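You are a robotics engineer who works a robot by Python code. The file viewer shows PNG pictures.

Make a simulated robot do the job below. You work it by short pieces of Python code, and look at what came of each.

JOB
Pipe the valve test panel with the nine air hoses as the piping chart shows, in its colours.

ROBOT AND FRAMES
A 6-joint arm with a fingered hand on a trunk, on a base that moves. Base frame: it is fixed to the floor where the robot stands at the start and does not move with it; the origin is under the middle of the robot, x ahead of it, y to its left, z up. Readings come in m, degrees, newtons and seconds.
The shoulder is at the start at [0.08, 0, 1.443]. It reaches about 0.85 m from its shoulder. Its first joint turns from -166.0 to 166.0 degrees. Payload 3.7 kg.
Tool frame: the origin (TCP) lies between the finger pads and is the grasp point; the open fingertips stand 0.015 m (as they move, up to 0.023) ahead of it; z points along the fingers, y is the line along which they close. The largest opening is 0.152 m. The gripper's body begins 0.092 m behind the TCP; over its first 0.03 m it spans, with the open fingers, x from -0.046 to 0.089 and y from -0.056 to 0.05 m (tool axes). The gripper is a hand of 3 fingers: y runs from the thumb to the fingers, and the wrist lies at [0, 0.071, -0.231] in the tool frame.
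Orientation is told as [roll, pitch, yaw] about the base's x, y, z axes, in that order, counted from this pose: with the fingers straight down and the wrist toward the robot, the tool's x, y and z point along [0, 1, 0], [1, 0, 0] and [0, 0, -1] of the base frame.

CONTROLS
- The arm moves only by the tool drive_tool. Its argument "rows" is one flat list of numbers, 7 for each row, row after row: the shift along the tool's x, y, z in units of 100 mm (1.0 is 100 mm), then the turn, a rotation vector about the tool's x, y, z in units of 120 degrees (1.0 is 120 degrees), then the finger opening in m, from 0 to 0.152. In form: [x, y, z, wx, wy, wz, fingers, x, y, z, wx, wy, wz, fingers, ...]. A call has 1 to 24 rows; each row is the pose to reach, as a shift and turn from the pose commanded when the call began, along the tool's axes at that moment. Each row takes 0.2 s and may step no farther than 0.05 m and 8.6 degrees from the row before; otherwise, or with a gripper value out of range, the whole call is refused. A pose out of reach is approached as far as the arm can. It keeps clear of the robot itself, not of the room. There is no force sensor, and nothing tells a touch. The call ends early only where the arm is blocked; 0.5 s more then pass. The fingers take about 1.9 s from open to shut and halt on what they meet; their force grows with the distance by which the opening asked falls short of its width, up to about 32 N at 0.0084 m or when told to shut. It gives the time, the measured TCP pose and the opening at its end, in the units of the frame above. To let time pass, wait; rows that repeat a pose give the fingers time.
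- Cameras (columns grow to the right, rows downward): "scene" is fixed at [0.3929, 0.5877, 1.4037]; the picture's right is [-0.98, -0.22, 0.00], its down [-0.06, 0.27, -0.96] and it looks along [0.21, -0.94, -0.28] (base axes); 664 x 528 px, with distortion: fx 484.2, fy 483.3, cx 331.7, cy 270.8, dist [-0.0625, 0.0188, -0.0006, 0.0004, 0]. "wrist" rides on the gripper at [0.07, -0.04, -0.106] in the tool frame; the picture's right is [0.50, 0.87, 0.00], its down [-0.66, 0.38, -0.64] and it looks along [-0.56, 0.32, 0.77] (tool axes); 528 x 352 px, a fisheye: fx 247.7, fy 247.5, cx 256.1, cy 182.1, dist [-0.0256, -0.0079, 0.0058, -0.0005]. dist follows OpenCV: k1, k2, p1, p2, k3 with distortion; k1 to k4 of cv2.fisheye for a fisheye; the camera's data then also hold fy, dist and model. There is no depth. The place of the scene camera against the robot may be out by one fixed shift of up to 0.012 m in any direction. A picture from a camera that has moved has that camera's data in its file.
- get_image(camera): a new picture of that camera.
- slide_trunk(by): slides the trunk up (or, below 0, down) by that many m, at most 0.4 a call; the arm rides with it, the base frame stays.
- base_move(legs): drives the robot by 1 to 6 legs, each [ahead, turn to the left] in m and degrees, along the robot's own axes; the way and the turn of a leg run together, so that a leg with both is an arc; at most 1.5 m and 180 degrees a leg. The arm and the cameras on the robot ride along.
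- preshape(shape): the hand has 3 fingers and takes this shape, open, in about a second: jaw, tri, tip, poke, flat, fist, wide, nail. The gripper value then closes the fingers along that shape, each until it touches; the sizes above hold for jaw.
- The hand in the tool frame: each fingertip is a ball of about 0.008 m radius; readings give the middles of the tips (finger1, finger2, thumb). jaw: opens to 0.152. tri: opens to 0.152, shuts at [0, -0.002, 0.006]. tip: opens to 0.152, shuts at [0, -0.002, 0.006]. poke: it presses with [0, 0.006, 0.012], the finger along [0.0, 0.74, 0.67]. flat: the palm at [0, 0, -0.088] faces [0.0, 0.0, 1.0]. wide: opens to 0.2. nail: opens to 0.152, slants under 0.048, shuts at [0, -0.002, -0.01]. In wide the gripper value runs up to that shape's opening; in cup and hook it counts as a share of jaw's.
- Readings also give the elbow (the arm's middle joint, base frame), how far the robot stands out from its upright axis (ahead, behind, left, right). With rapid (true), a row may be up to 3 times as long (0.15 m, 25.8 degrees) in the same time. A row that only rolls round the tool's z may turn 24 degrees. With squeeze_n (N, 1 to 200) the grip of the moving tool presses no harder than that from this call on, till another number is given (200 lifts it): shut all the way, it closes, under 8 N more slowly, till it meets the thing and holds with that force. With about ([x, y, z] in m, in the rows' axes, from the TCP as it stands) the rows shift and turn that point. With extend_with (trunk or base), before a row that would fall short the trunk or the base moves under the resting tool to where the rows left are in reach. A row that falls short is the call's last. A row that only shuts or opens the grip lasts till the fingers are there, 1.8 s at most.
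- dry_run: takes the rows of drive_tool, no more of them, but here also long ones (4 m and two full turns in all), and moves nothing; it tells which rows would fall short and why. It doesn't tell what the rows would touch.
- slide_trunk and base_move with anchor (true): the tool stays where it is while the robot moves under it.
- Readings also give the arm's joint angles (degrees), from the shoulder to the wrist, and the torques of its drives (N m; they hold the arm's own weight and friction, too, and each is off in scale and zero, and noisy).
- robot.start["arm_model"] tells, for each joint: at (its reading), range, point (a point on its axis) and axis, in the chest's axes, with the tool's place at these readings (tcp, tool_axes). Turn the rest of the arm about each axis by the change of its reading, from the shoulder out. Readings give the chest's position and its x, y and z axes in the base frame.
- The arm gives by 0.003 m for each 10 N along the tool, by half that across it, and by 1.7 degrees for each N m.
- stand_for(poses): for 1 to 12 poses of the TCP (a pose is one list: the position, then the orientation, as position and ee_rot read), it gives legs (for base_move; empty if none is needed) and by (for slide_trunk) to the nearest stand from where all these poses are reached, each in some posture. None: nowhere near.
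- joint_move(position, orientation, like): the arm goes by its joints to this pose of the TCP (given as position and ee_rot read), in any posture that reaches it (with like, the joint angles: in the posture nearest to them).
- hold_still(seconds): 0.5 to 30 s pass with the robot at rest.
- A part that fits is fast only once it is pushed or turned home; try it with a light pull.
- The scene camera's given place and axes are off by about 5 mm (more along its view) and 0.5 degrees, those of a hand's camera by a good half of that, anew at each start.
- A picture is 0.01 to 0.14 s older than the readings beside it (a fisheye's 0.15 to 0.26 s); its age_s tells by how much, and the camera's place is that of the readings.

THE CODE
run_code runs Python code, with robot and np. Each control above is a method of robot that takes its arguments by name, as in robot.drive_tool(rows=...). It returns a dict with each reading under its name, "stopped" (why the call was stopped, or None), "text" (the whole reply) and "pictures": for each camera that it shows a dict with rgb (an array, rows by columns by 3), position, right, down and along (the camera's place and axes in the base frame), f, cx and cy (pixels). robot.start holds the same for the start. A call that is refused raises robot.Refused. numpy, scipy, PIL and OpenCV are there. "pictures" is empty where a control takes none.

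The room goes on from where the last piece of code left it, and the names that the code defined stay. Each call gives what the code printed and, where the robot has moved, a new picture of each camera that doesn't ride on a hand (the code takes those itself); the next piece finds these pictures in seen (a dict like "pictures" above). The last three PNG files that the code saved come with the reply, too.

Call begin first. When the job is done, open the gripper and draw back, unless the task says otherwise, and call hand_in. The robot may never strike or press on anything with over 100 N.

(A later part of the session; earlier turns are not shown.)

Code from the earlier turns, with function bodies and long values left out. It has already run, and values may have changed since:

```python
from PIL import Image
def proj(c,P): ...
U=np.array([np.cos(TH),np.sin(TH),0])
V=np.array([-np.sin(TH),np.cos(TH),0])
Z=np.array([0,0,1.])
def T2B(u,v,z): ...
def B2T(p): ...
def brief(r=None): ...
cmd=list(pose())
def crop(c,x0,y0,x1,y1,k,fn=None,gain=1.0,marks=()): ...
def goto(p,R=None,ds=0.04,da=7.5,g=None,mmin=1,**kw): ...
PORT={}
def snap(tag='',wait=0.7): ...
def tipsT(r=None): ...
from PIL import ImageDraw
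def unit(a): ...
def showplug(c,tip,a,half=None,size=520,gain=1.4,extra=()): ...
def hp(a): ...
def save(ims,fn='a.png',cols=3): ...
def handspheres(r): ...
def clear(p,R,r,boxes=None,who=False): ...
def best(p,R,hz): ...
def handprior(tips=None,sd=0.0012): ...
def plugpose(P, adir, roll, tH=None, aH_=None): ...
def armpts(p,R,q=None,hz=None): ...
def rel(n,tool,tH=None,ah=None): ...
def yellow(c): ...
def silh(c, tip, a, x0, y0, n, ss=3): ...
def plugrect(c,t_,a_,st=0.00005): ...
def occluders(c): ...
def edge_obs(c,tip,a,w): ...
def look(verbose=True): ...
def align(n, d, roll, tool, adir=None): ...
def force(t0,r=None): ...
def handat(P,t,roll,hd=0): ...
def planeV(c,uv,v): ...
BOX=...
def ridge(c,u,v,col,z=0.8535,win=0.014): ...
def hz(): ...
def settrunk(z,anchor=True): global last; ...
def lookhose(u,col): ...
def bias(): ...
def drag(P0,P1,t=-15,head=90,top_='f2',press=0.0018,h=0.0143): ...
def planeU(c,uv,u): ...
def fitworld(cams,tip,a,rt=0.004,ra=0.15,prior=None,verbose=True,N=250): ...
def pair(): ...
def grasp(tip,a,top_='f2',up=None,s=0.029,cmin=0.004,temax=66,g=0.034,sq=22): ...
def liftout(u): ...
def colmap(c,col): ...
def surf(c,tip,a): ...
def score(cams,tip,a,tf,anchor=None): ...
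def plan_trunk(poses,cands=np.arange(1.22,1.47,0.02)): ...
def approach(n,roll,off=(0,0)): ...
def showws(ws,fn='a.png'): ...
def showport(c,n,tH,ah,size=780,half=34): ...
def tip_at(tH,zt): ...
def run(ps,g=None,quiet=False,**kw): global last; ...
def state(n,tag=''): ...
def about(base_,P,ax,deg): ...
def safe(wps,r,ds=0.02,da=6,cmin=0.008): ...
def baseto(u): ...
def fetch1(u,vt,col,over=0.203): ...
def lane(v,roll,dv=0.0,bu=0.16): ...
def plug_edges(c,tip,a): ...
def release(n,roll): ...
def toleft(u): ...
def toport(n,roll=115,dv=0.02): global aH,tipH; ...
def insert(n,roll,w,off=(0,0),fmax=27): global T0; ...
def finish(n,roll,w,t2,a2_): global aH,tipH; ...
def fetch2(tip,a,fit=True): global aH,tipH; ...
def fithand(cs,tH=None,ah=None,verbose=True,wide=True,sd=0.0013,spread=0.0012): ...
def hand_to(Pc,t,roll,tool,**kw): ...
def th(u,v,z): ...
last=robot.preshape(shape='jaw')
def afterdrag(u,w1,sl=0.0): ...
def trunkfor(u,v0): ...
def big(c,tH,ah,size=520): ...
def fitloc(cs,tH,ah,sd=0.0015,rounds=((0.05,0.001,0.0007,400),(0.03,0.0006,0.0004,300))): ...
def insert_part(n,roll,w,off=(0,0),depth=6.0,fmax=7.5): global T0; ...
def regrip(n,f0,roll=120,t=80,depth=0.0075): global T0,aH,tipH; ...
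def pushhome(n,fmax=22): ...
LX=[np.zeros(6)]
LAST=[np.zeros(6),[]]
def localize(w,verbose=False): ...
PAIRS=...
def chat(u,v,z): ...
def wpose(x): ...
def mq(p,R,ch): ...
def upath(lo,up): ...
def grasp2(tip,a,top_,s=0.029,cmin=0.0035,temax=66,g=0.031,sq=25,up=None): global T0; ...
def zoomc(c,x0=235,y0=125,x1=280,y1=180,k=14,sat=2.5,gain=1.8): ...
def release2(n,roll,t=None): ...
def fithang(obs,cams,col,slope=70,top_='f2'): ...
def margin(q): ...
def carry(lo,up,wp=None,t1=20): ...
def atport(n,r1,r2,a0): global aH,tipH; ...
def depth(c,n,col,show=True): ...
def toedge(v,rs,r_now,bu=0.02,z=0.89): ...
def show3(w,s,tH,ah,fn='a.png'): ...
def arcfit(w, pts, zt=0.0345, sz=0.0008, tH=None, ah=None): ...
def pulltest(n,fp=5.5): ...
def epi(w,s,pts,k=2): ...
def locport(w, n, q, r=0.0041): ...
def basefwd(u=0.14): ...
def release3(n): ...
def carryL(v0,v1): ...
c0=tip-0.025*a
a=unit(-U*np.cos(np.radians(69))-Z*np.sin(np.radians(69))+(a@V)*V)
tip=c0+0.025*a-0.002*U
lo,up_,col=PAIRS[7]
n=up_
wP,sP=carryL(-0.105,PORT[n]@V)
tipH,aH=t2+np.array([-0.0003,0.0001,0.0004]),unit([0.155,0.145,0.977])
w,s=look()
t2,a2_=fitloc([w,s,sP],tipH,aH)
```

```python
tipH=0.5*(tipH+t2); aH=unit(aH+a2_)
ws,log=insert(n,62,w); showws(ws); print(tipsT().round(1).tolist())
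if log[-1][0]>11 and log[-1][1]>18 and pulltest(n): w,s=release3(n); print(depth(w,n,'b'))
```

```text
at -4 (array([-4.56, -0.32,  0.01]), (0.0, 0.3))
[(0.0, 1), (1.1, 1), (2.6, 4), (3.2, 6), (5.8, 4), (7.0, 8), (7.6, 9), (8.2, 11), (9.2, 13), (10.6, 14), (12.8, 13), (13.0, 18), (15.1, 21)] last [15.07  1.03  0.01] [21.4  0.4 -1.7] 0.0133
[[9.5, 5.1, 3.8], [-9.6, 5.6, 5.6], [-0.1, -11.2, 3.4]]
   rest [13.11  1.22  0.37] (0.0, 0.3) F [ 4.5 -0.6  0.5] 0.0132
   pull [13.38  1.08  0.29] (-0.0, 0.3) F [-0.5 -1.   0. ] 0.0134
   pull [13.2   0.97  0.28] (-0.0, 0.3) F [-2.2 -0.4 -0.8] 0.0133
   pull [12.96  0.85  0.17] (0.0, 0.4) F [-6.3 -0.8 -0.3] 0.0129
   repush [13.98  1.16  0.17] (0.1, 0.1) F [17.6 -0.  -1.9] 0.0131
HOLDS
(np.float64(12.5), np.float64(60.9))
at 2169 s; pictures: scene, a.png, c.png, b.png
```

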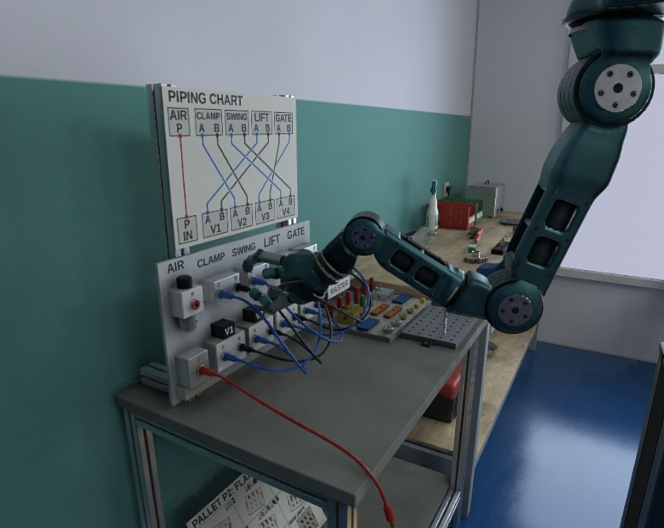

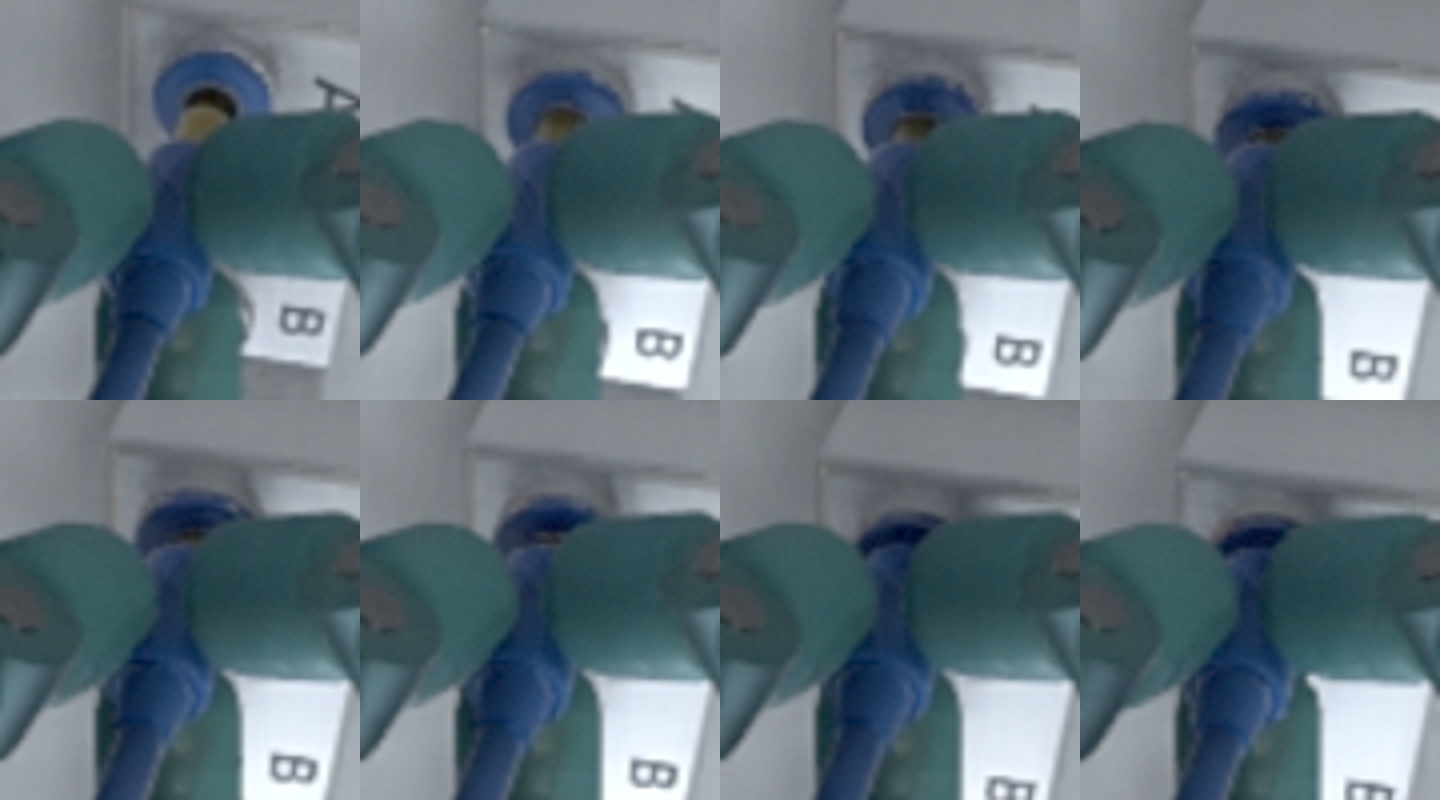

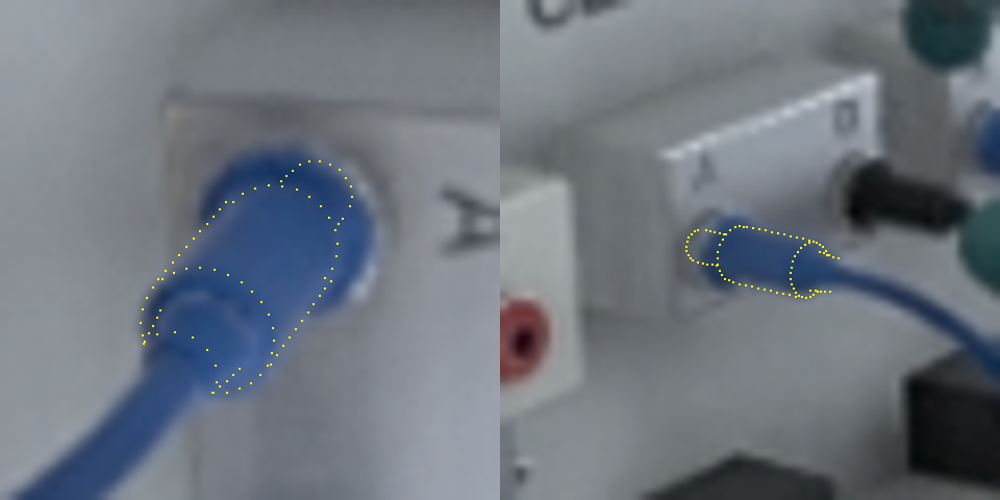

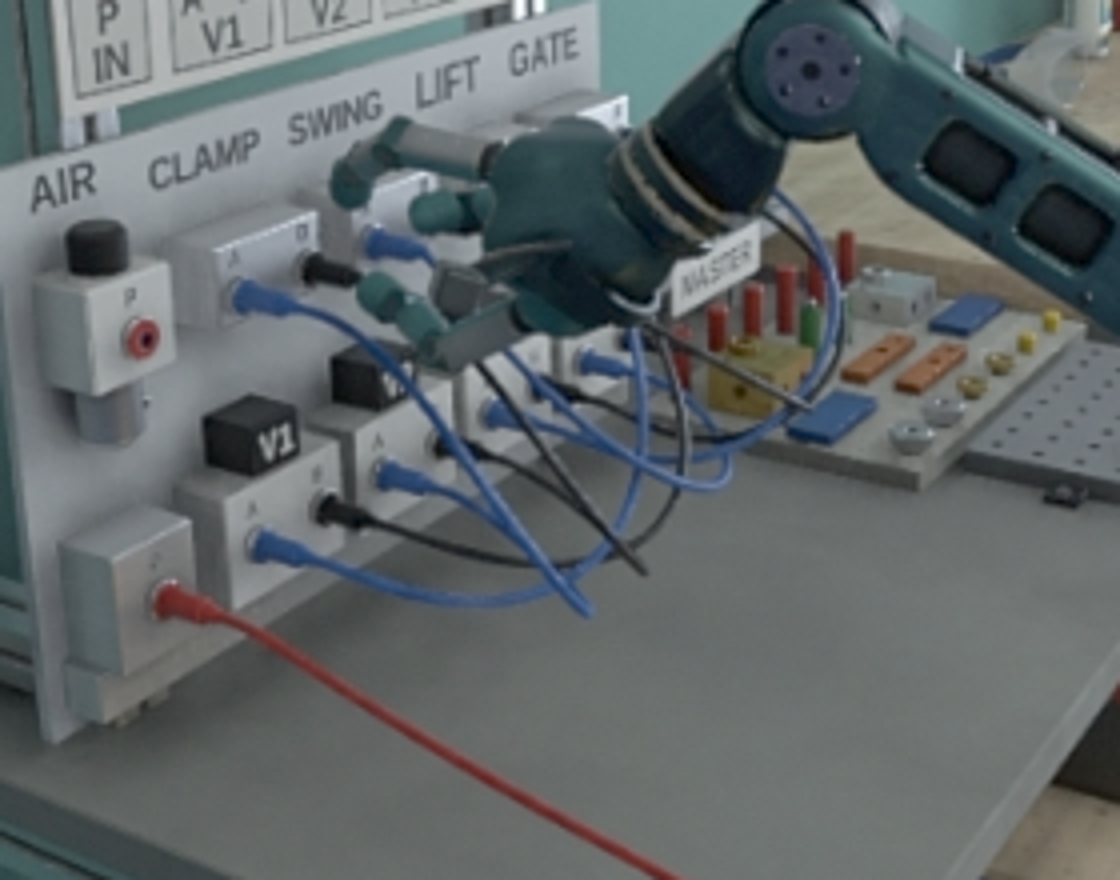

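```python
safe([handat(PORT[n]-0.11*U+0.075*Z,78,80)],0.027)
vc=B2T(cmd[0])[1]
safe([handat(T2B(0.745,0.01,1.15),76,105,0)],0.028); baseto(0.025)
safe([handat(T2B(0.58,0.04,1.05),62,140,0),handat(T2B(0.50,0.06,0.96),36,182,0),handat(T2B(0.44,0.07,0.885),12,210,0)],0.028,ds=0.03,da=7); w,s=pair(); brief()
Image.fromarray(w['rgb']).resize((1056,704)).save('b.png'); crop(s,350,438,430,528,9,'a.png',1.7)
```

```text
base T [ 0.0255 -0.1522  0.    ] -16.9 None
t 2173.2 stop None T [0.6258 0.0099 1.1486] rpy [-45.5, -69.5, 29.9] g 0.0383 q [-29.5, 15.8, 0.0, 110.9, -26.5, -97.2, 11.5]
t 2178.2 stop None T [0.4362 0.0695 0.8936] rpy [-10.7, 6.1, 101.9] g 0.0383 q [-48.0, 13.4, 0.0, 77.8, -47.0, -96.8, -70.7]
at 2178 s; pictures: scene, b.png, a.png
```

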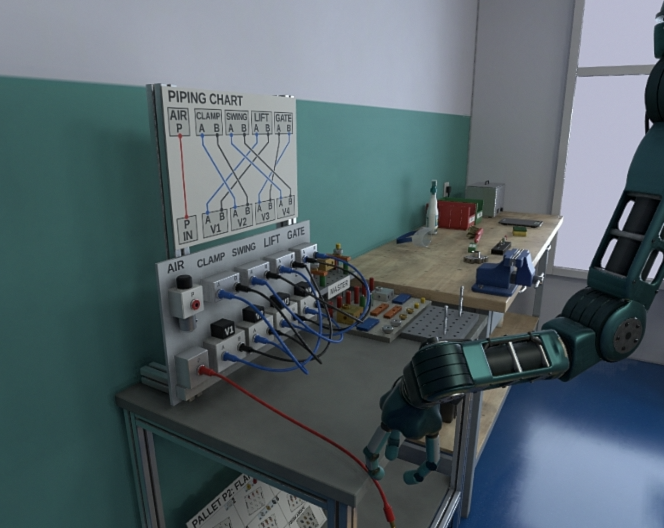

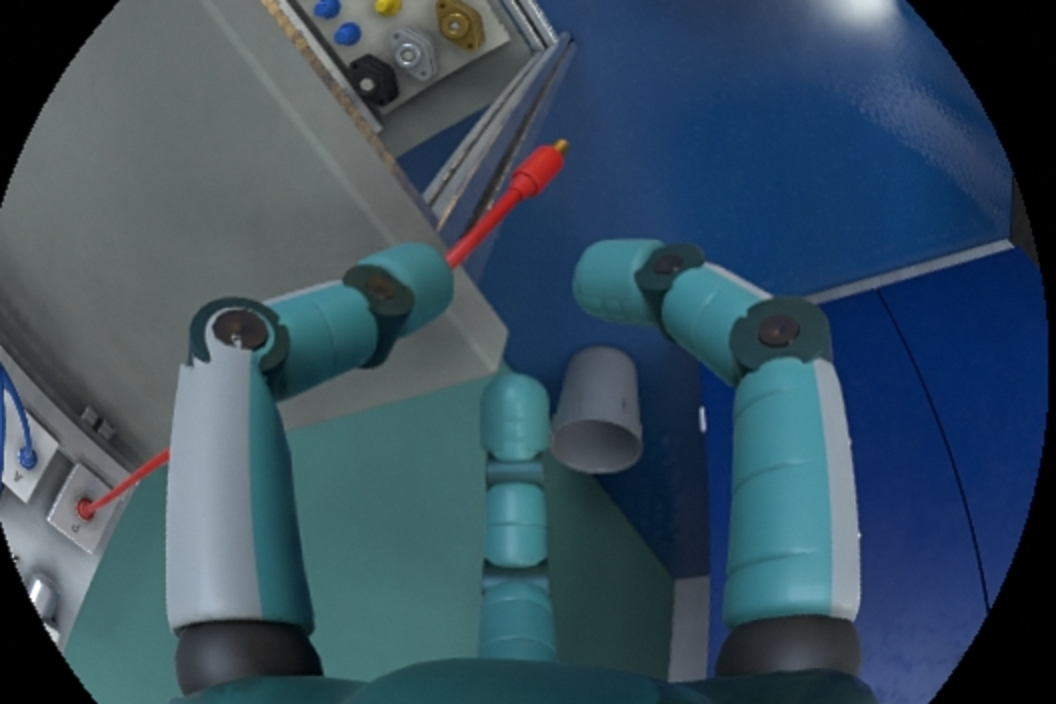

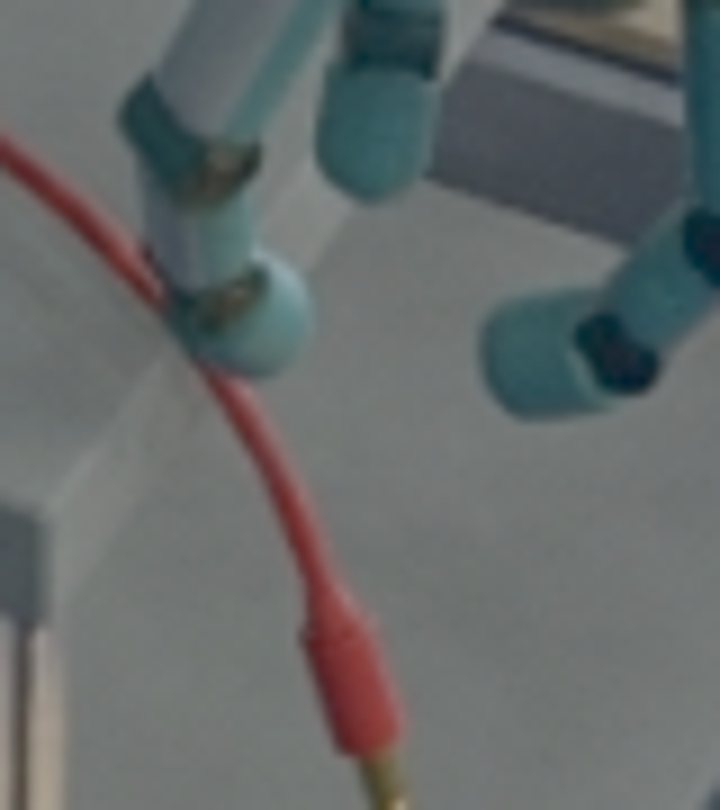

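```python
tip,a=fithang([(s,(350+353/9-0.5,438+686/9-0.5)),(w,(539/2-0.25,170/2-0.25))],[w,s],'r',69,'f1')
save([showplug(c,tip,a) for c in(w,s)],'c.png')
assert abs(hp(a)[1]+68)<5 and abs(a@V)<0.08
c0=tip-0.025*a; a=unit(-U*np.cos(np.radians(69))-Z*np.sin(np.radians(69))+(a@V)*V); tip=c0+0.025*a-0.002*U
lo,up_,col=PAIRS[8]; print(lo,up_)
ws=grasp2(tip,a,'f1',temax=72,s=0.028,g=0.029,cmin=0.003)
goto(cmd[0]+0.075*Z,ds=0.008,quiet=True); w,s=pair(); print(last['grip_width'],tipsT().round(1).tolist()); brief()
```

```text
sleeve [0.4418 0.0636 0.7879] [0.2, 0.37]
   fit 162.8 [0.4337 0.0636 0.7654] (176.6, -68.5) {'n': [94, 76], 'rms': 0.5745214325514201}
   fit 162.8 [0.4337 0.0636 0.7654] (176.6, -68.5) {'n': [94, 76], 'rms': 0.5743305891322448}
   fit 162.8 [0.4337 0.0636 0.7654] (176.6, -68.5) {'n': [94, 76], 'rms': 0.5744896697799879}
52 (np.float64(0.006462325529421869), 0, 52) [-48, 17, 48, -50, -77, -49]
58 (np.float64(0.0021569052057390896), 0, 34) [-45, 20, 47, -46, -77, -56]
64 (np.float64(-0.0022742516955004295), 0, 34) [-42, 24, 42, -42, -77, -61]
70 (np.float64(-0.006431668465464325), 0, 34) [-40, 29, 34, -39, -75, -65]
IN AIR
teff 60 clear 0.0036 [-45, 20, 46, -45, -77, -57]
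at [ 0.9 -1.   0.4] F [-0.4  0.1  1.1]
g 0.0111 [[10.4, 5.2, 3.6], [-12.1, 6.8, 4.9], [-0.4, -10.2, 5.1]]
0.011 [[9.1, 4.5, 4.1], [-12.1, 6.8, 4.9], [-0.4, -10.2, 5.1]]
t 2190.5 stop None T [0.4403 0.0626 0.8715] rpy [-8.8, 3.6, 102.5] g 0.011 q [-45.0, 14.0, 0.0, 73.4, -44.0, -92.4, -71.2]
at 2190 s; pictures: scene, c.png, a.png
```

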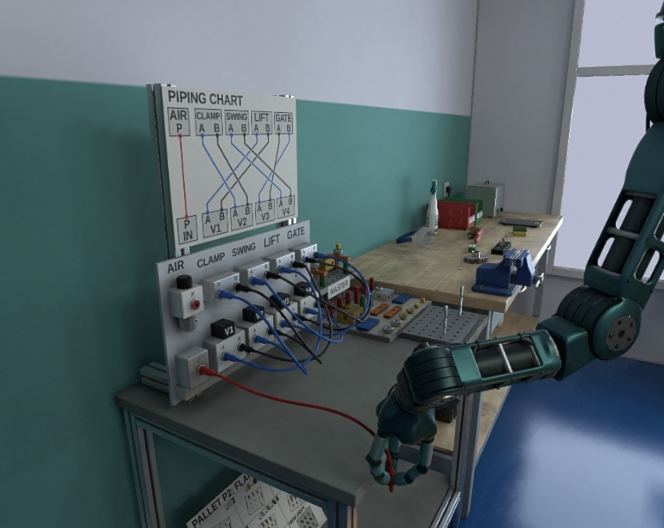

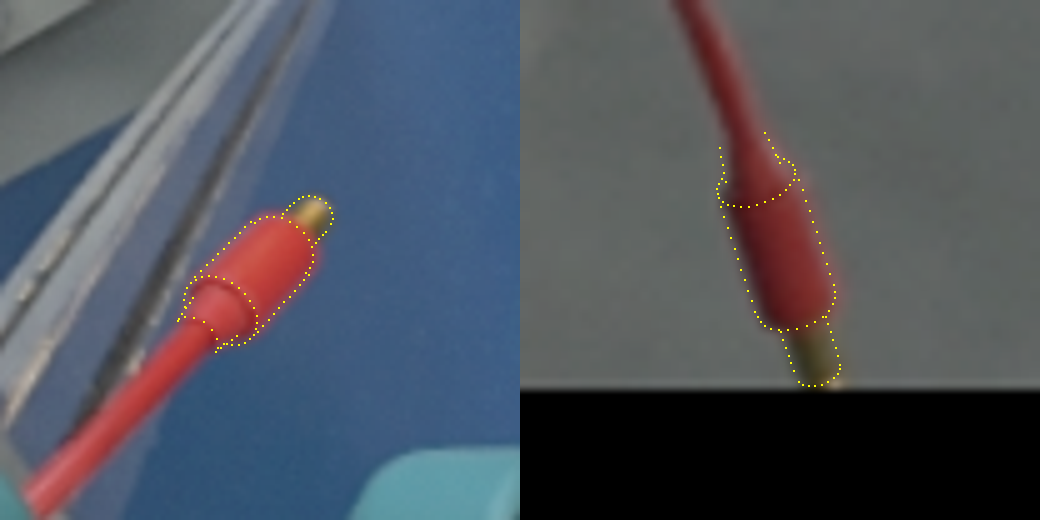

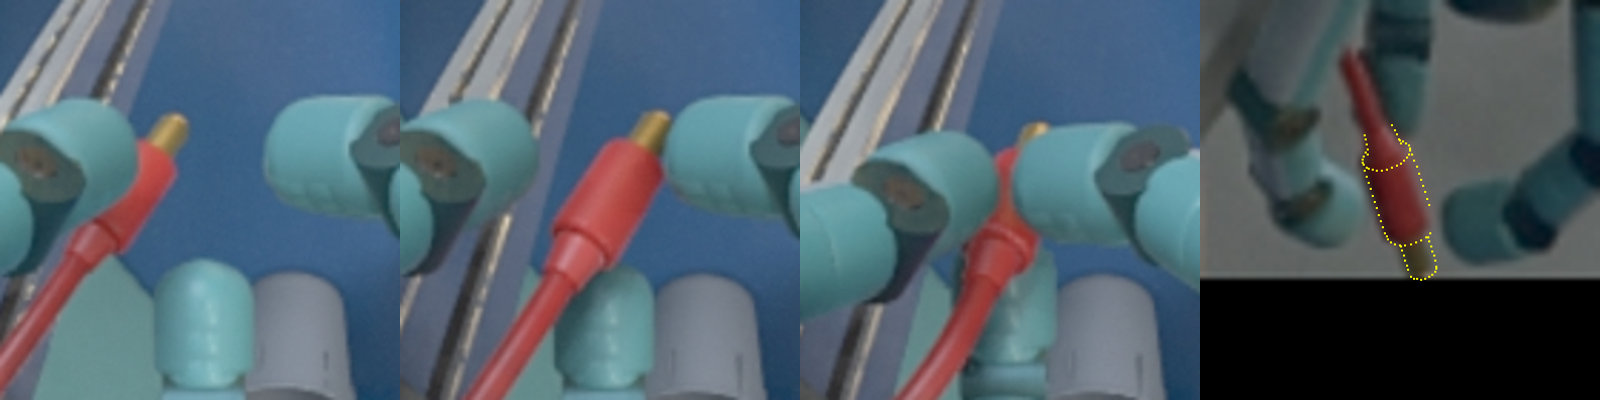

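```python
n=up_; wP,sP=carryL(0.06,PORT[n]@V+0.008)
tipH=np.array([0.003,0.003,0.033]); aH=unit([0.12,0.1,1])
t2,a2_=fitloc([wP,sP],tipH,aH); save([big(c,t2,a2_,560) for c in(wP,sP)]+[np.array(Image.fromarray(zoomc(wP,230,125,285,180,10,2.0)).resize((560,560)))],'a.png')
```

```text
base T [ 0.1402 -0.1502  0.    ] -16.9 None
t 2203.1 stop None T [0.6692 0.0846 1.1202] rpy [19.0, -74.4, -36.8] g 0.011 q [-42.0, 10.1, 0.0, 112.8, -20.3, -92.9, 38.7]
drift [-4.9981  1.2589  3.6471]
   loc ['AIR'] [-0.27 -0.92 -0.09] [-0.01  0.01 -0.02] res 0.04
0.0111 [[10.5, 6.4, 5.8], [-11.0, 6.7, 5.0], [-0.4, -10.2, 5.1]]
start 18.9
   fit 85.8 [ 3.7  6.7 32.3] [0.12  0.172 0.978]
   fit 85.7 [ 4.   6.4 32.1] [0.128 0.177 0.976]
   fit 84.5 [ 4.   6.3 31.9] [0.112 0.173 0.979]
   fit 83.9 [ 4.1  6.3 31.9] [0.117 0.177 0.977]
at 2206 s; pictures: scene, b.png, a.png
```

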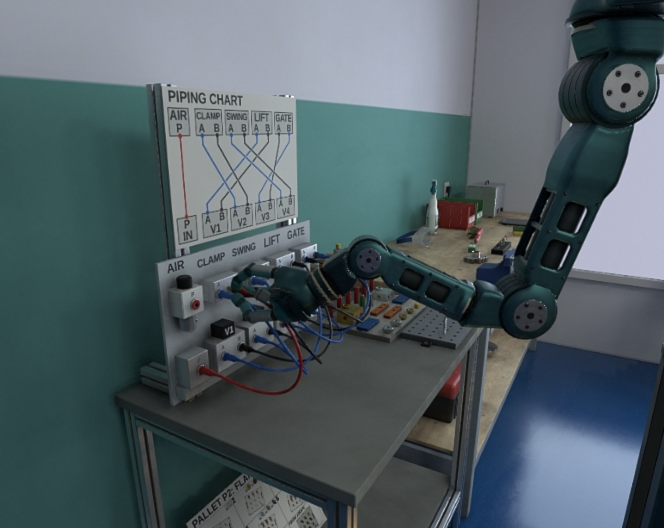

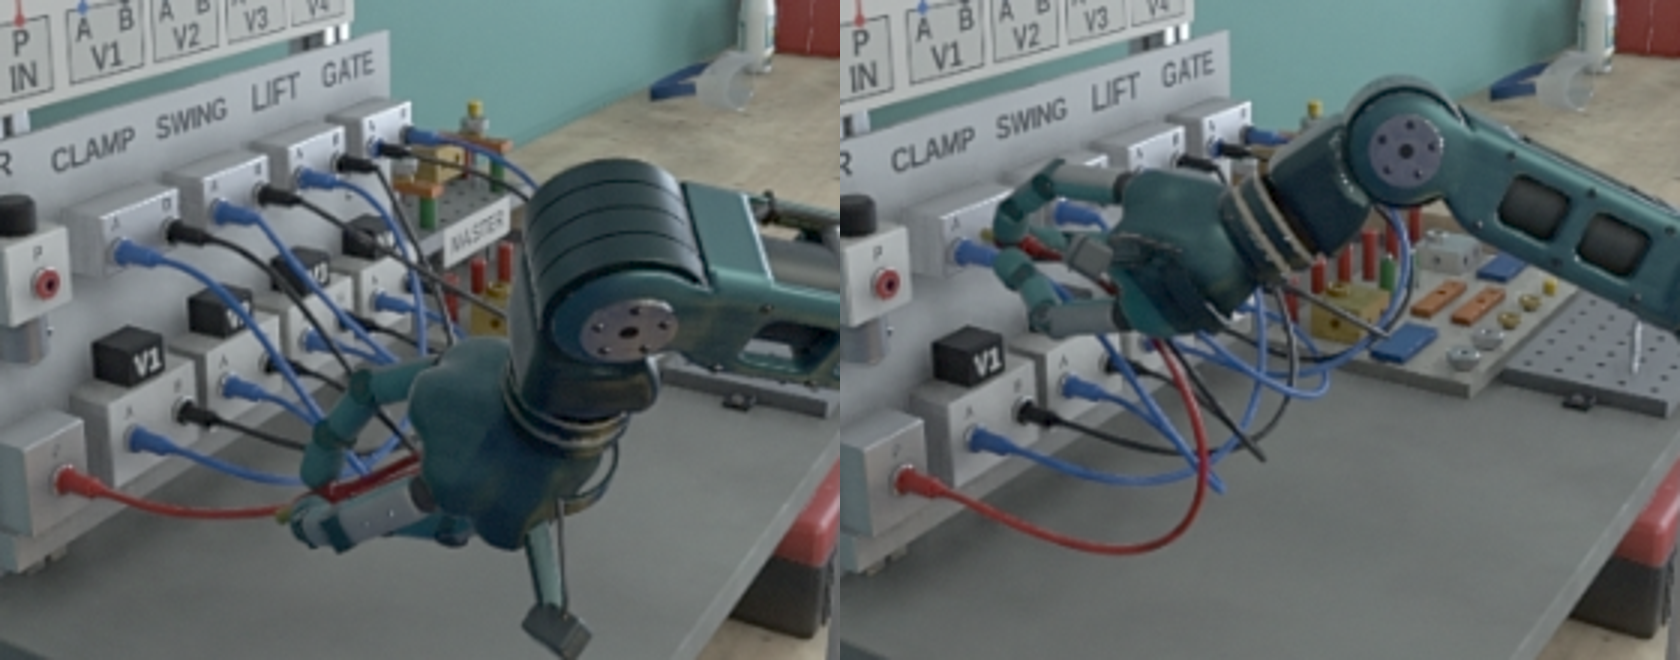

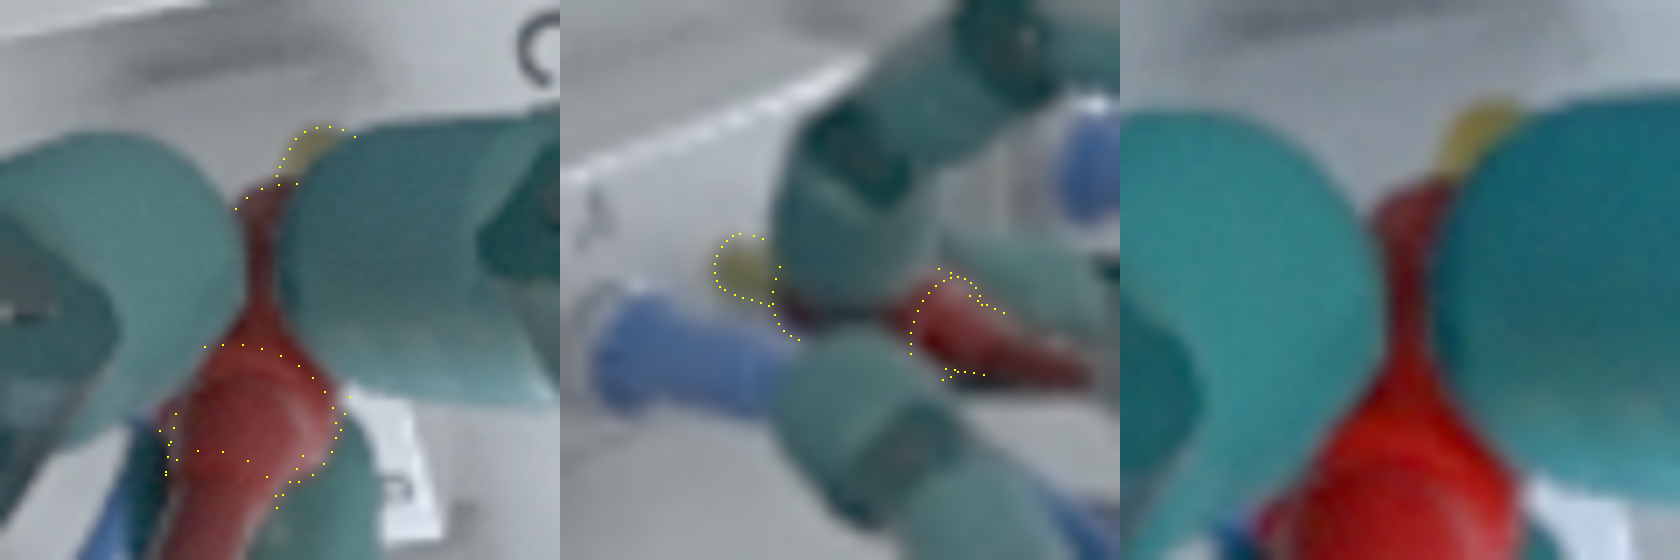

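```python
tipH,aH=t2,a2_
safe([plugpose(PORT[n]-0.05*U+0.02*Z,U,52),plugpose(PORT[n]-0.020*U+0.001*Z,U,55)],0.013,ds=0.01,da=5); w,s=look(); LX[0]=LAST[0]
t2,a2_=fitloc([w,s,sP],tipH,aH); print(rel(n,w['tool'],t2,a2_)); show3(w,s,t2,a2_); crop(s,150,220,390,410,4,'b.png',1.5); print(last['grip_width'],tipsT().round(1).tolist())
BOX.append(([0.862,0.035,1.115],[0.91,0.08,1.15]))
print(clear(*plugpose(PORT[n]+0.013*U,U,55),0.013,who=True),best(*plugpose(PORT[n]+0.035*U,U,55),hz()))
```

```text
loc ['AIR'] [-0.36 -0.45 -0.62] [ 0.    0.01 -0.01] res 0.02
start 117.3
   fit 126.1 [ 3.2  6.7 33.1] [0.121 0.172 0.978]
   fit 124.2 [ 3.7  6.2 32.4] [0.121 0.164 0.979]
   fit 124.1 [ 3.6  6.2 32.7] [0.161 0.145 0.976]
   fit 123.9 [ 4.5  6.  32.3] [0.191 0.138 0.972]
(array([-20.72,  -1.8 ,   0.55]), (1.4, -0.2))
0.0111 [[10.5, 6.4, 5.8], [-11.0, 6.7, 5.0], [-0.4, -10.2, 5.1]]
(np.float64(0.008144814994329183), 3, 0) [-20, 29, 71, 8, -52, 38]
at 2209 s; pictures: scene, a.png, b.png
```

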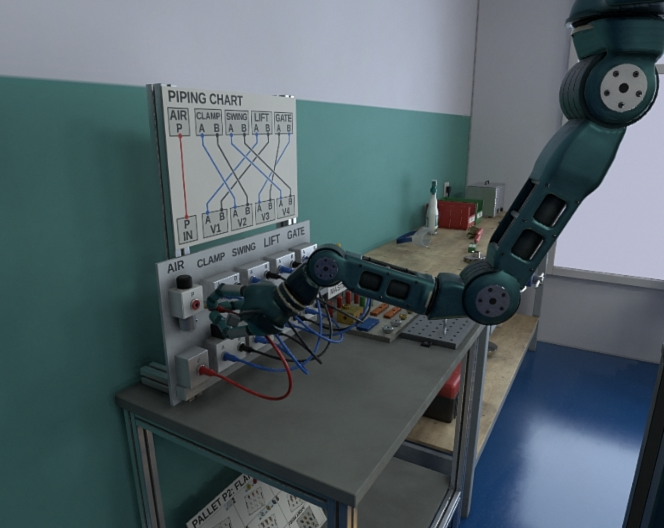

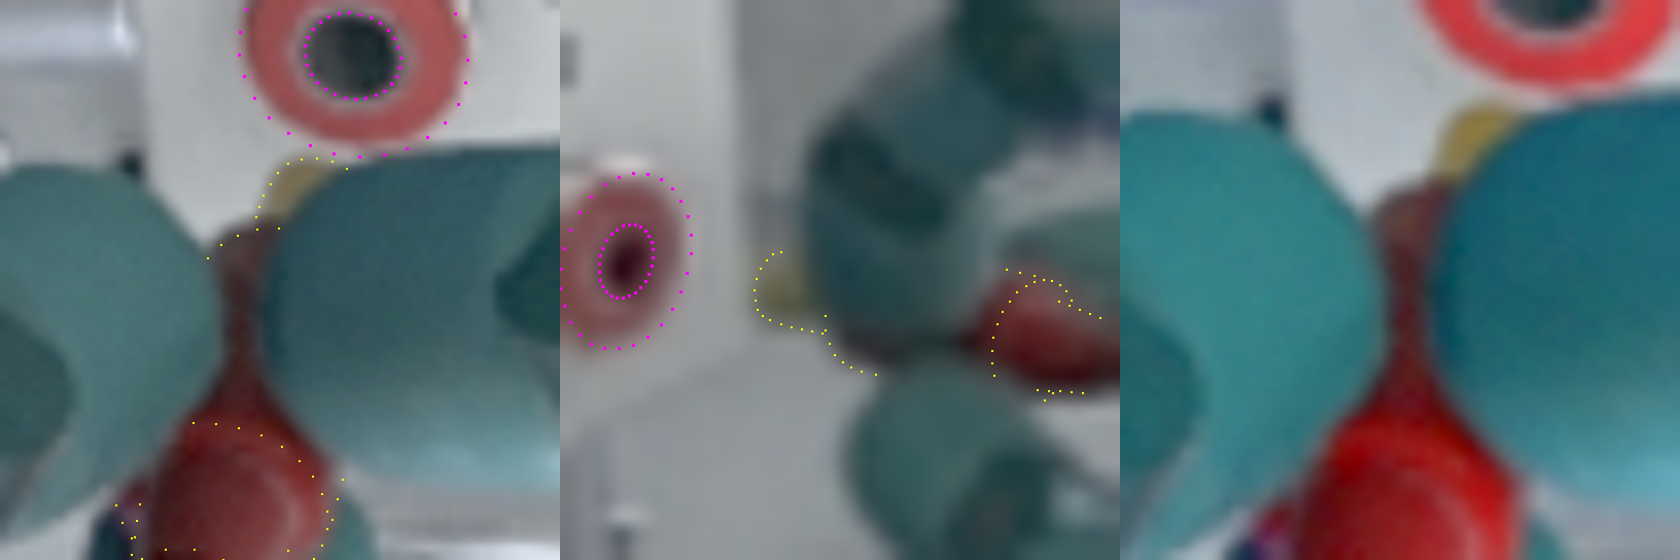

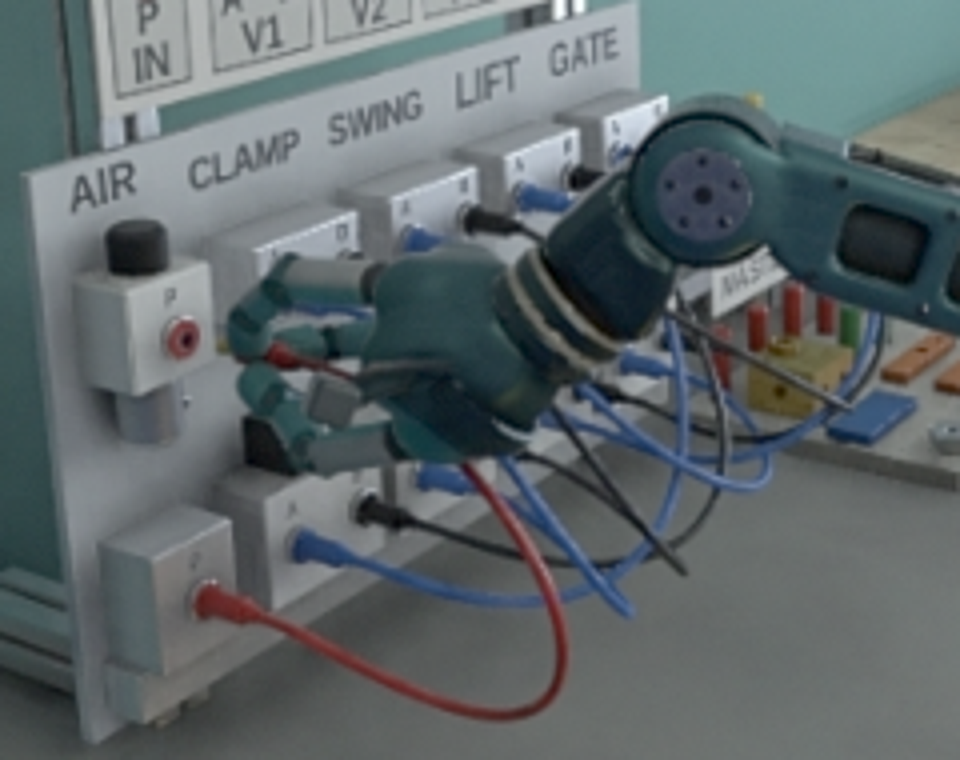

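```python
tipH=0.5*(tipH+t2); aH=unit(aH+a2_)
p,R=align(n,-0.017,55,w['tool']); goto(p,R,ds=0.004,quiet=True); w,s=look()
if n in LAST[1]: LX[0]=LAST[0]
ws,log=insert(n,55,w); showws(ws); print(tipsT().round(1).tolist())
if log[-1][0]>11 and log[-1][1]>18 and pulltest(n): w,s=release3(n); print(depth(w,n,'r'))
```

```text
loc [] [-0.36 -0.45 -0.62] [ 0.    0.01 -0.01] res 0
at -4 (array([-3.  ,  1.11, -0.34]), (0.0, 0.1))
[(-1.0, -1), (0.7, 2), (2.6, 4), (2.6, 5), (6.4, 5), (6.7, 7), (7.1, 9), (7.9, 11), (8.4, 13), (11.4, 11), (13.3, 11), (13.4, 15), (13.7, 16), (13.8, 22)] last [13.85  1.14  0.28] [22.2  0.9 -1.9] 0.0128
[[9.0, 5.6, 4.1], [-11.9, 7.5, 4.1], [-0.1, -8.8, 3.9]]
   rest [12.88  2.63  0.32] (0.0, 0.2) F [ 3.8 -1.2 -0.1] 0.0126
   pull [12.74  2.6   0.29] (0.1, 0.2) F [ 0.3 -2.1 -0.4] 0.0126
   pull [12.94  1.9  -0.25] (0.0, 0.2) F [-2.8 -2.6 -0.7] 0.0126
   pull [12.92  0.69  0.11] (-0.0, 0.2) F [-5.6 -1.8 -0.7] 0.0125
   repush [12.81  2.18  0.14] (0.0, 0.0) F [15.2 -0.3 -1.9] 0.0126
HOLDS
(np.float64(15.0), np.float64(55.8))
at 2244 s; pictures: scene, a.png, c.png, b.png
```

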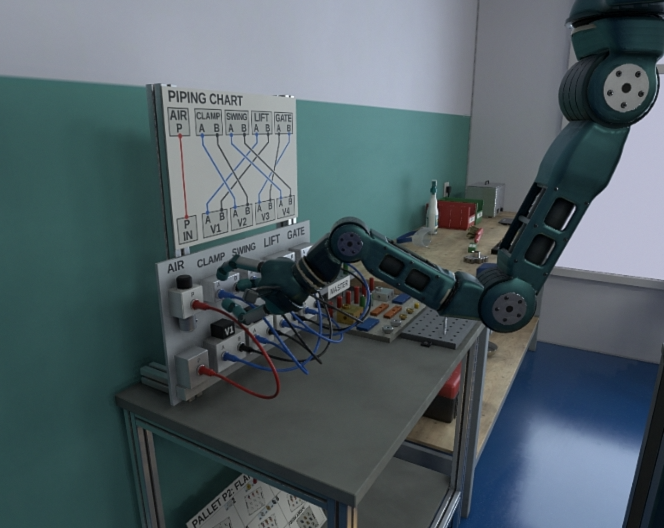

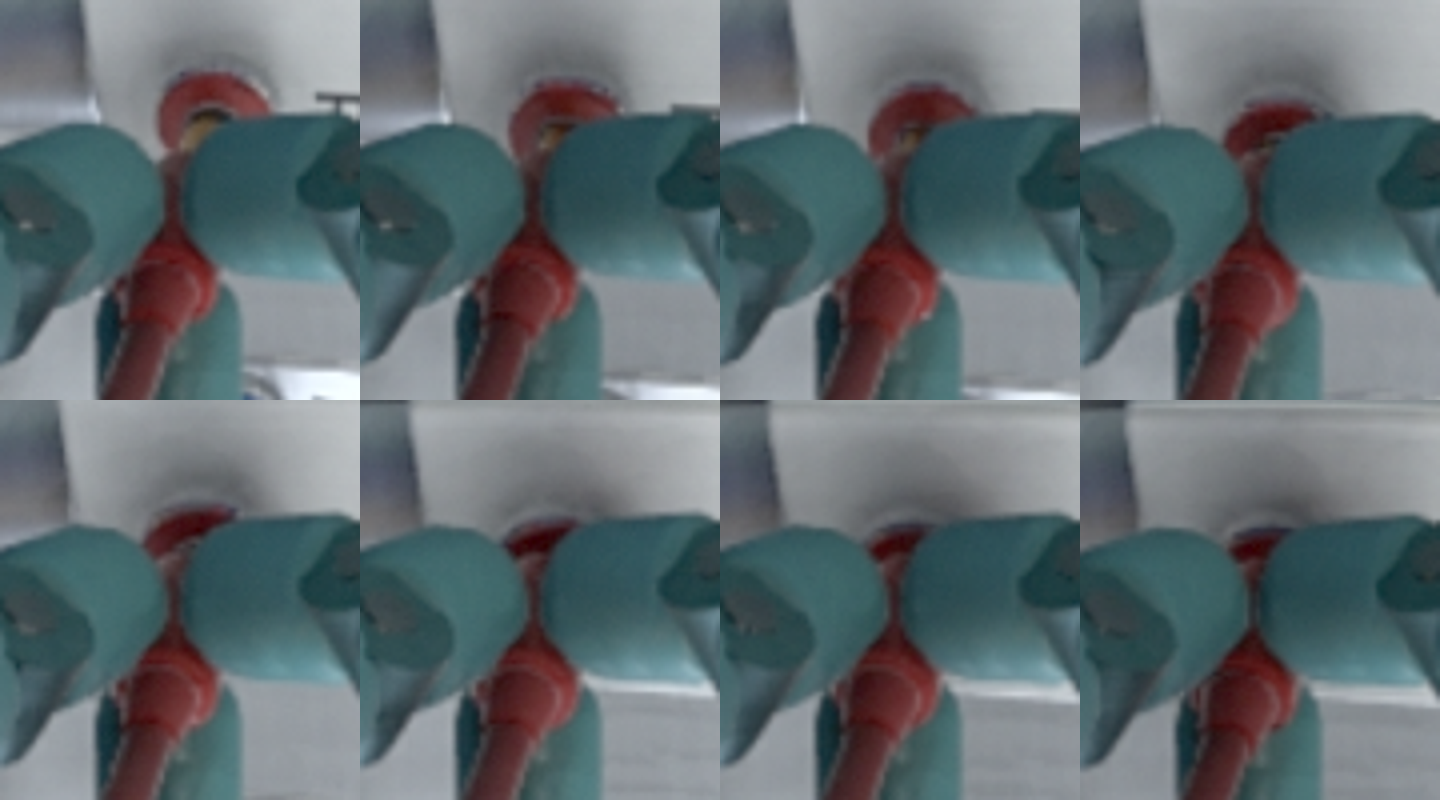

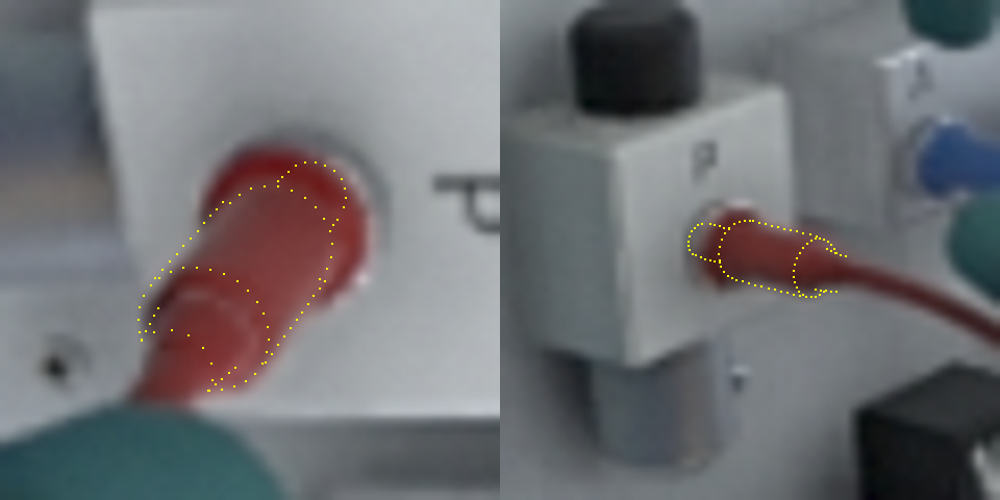

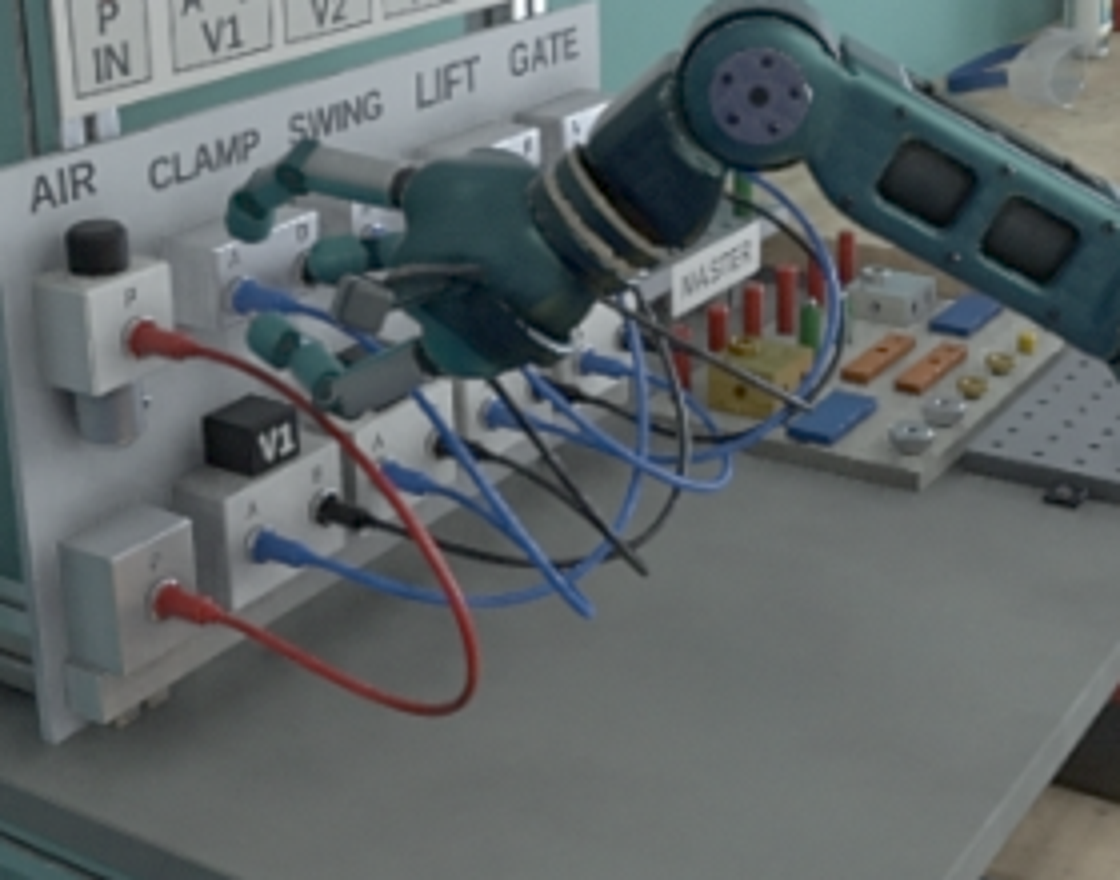

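```python
VS=[]
safe([handat(T2B(0.76,0.04,1.16),76,70)],0.027)
for v in(0.04,-0.03,-0.10,-0.17,-0.24,-0.31,-0.38):
    safe([handat(T2B(0.765,v,1.155),72,75)],0.027); VS.append(snap())
COLS={}
for lo,up,c in PAIRS: COLS[lo]=c; COLS[up]=c
def occl(c,n):
    p,R=c['tool']; S=handspheres(0.027)[:63]; C=p+S[:,:3]@R.T; o=c['position']; m=9
    for d in(0.0,-0.012,-0.024):
        r=unit(PORT[n]+d*U-o); t=(C-o)@r; m=min(m,(np.linalg.norm(C-o-t[:,None]*r,axis=1)-S[:,3]).min())
    return m
def sheet_(names,fn):
    ims=[]
    for n_ in names:
        cand=[]
        for c in VS:
            uv=proj(c,PORT[n_]-0.012*U)[0]; d=PORT[n_]-c['position']; an=np.degrees(np.arccos(unit(d)@U))
            if occl(c,n_)>0.006 and 30<uv[0]<498 and 30<uv[1]<300 and np.hypot(uv[0]-256,uv[1]-182)<235: cand.append((np.sin(np.radians(an))/np.linalg.norm(d),an,c))
        _,an,c=max(cand,key=lambda x:x[0]); m=proj(c,PORT[n_]-0.012*U)[0].astype(int)
        im=crop(c,m[0]-30,m[1]-30,m[0]+30,m[1]+30,6,None,1.7); ImageDraw.Draw(im).text((5,5),n_+' %d deg'%an,fill='yellow'); ims.append(np.array(im)); print(n_,COLS[n_],depth(c,n_,COLS[n_]),end='; ')
    save(ims,fn,cols=5); print()
sheet_(['IN','V1A','V1B','V2A','V2B','V3A','V3B','V4A','V4B'],'a.png')
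sheet_(['AIR','CLAMPA','CLAMPB','SWINGA','SWINGB','LIFTA','LIFTB','GATEA','GATEB'],'b.png')
```

```text
IN r (np.float64(12.0), np.float64(86.2)); V1A b (np.float64(12.0), np.float64(84.9)); V1B k (np.float64(16.0), np.float64(58.5)); V2A b (np.float64(12.0), np.float64(72.7)); V2B k (np.float64(13.0), np.float64(75.3)); V3A b (np.float64(12.0), np.float64(77.2)); V3B k (np.float64(14.0), np.float64(58.3)); V4A b (np.float64(11.0), np.float64(78.8)); V4B k (np.float64(14.5), np.float64(67.5)); 
AIR r (np.float64(16.0), np.float64(62.3)); CLAMPA b (np.float64(15.5), np.float64(62.7)); CLAMPB k (np.float64(14.5), np.float64(4.0)); SWINGA b (np.float64(13.5), np.float64(71.3)); SWINGB k (np.float64(16.0), np.float64(56.0)); LIFTA b (np.float64(14.0), np.float64(63.1)); LIFTB k (np.float64(12.5), np.float64(6.5)); GATEA k (np.float64(14.0), np.float64(42.6)); GATEB b (np.float64(13.0), np.float64(74.1));
at 2259 s; pictures: scene, a.png, b.png
```

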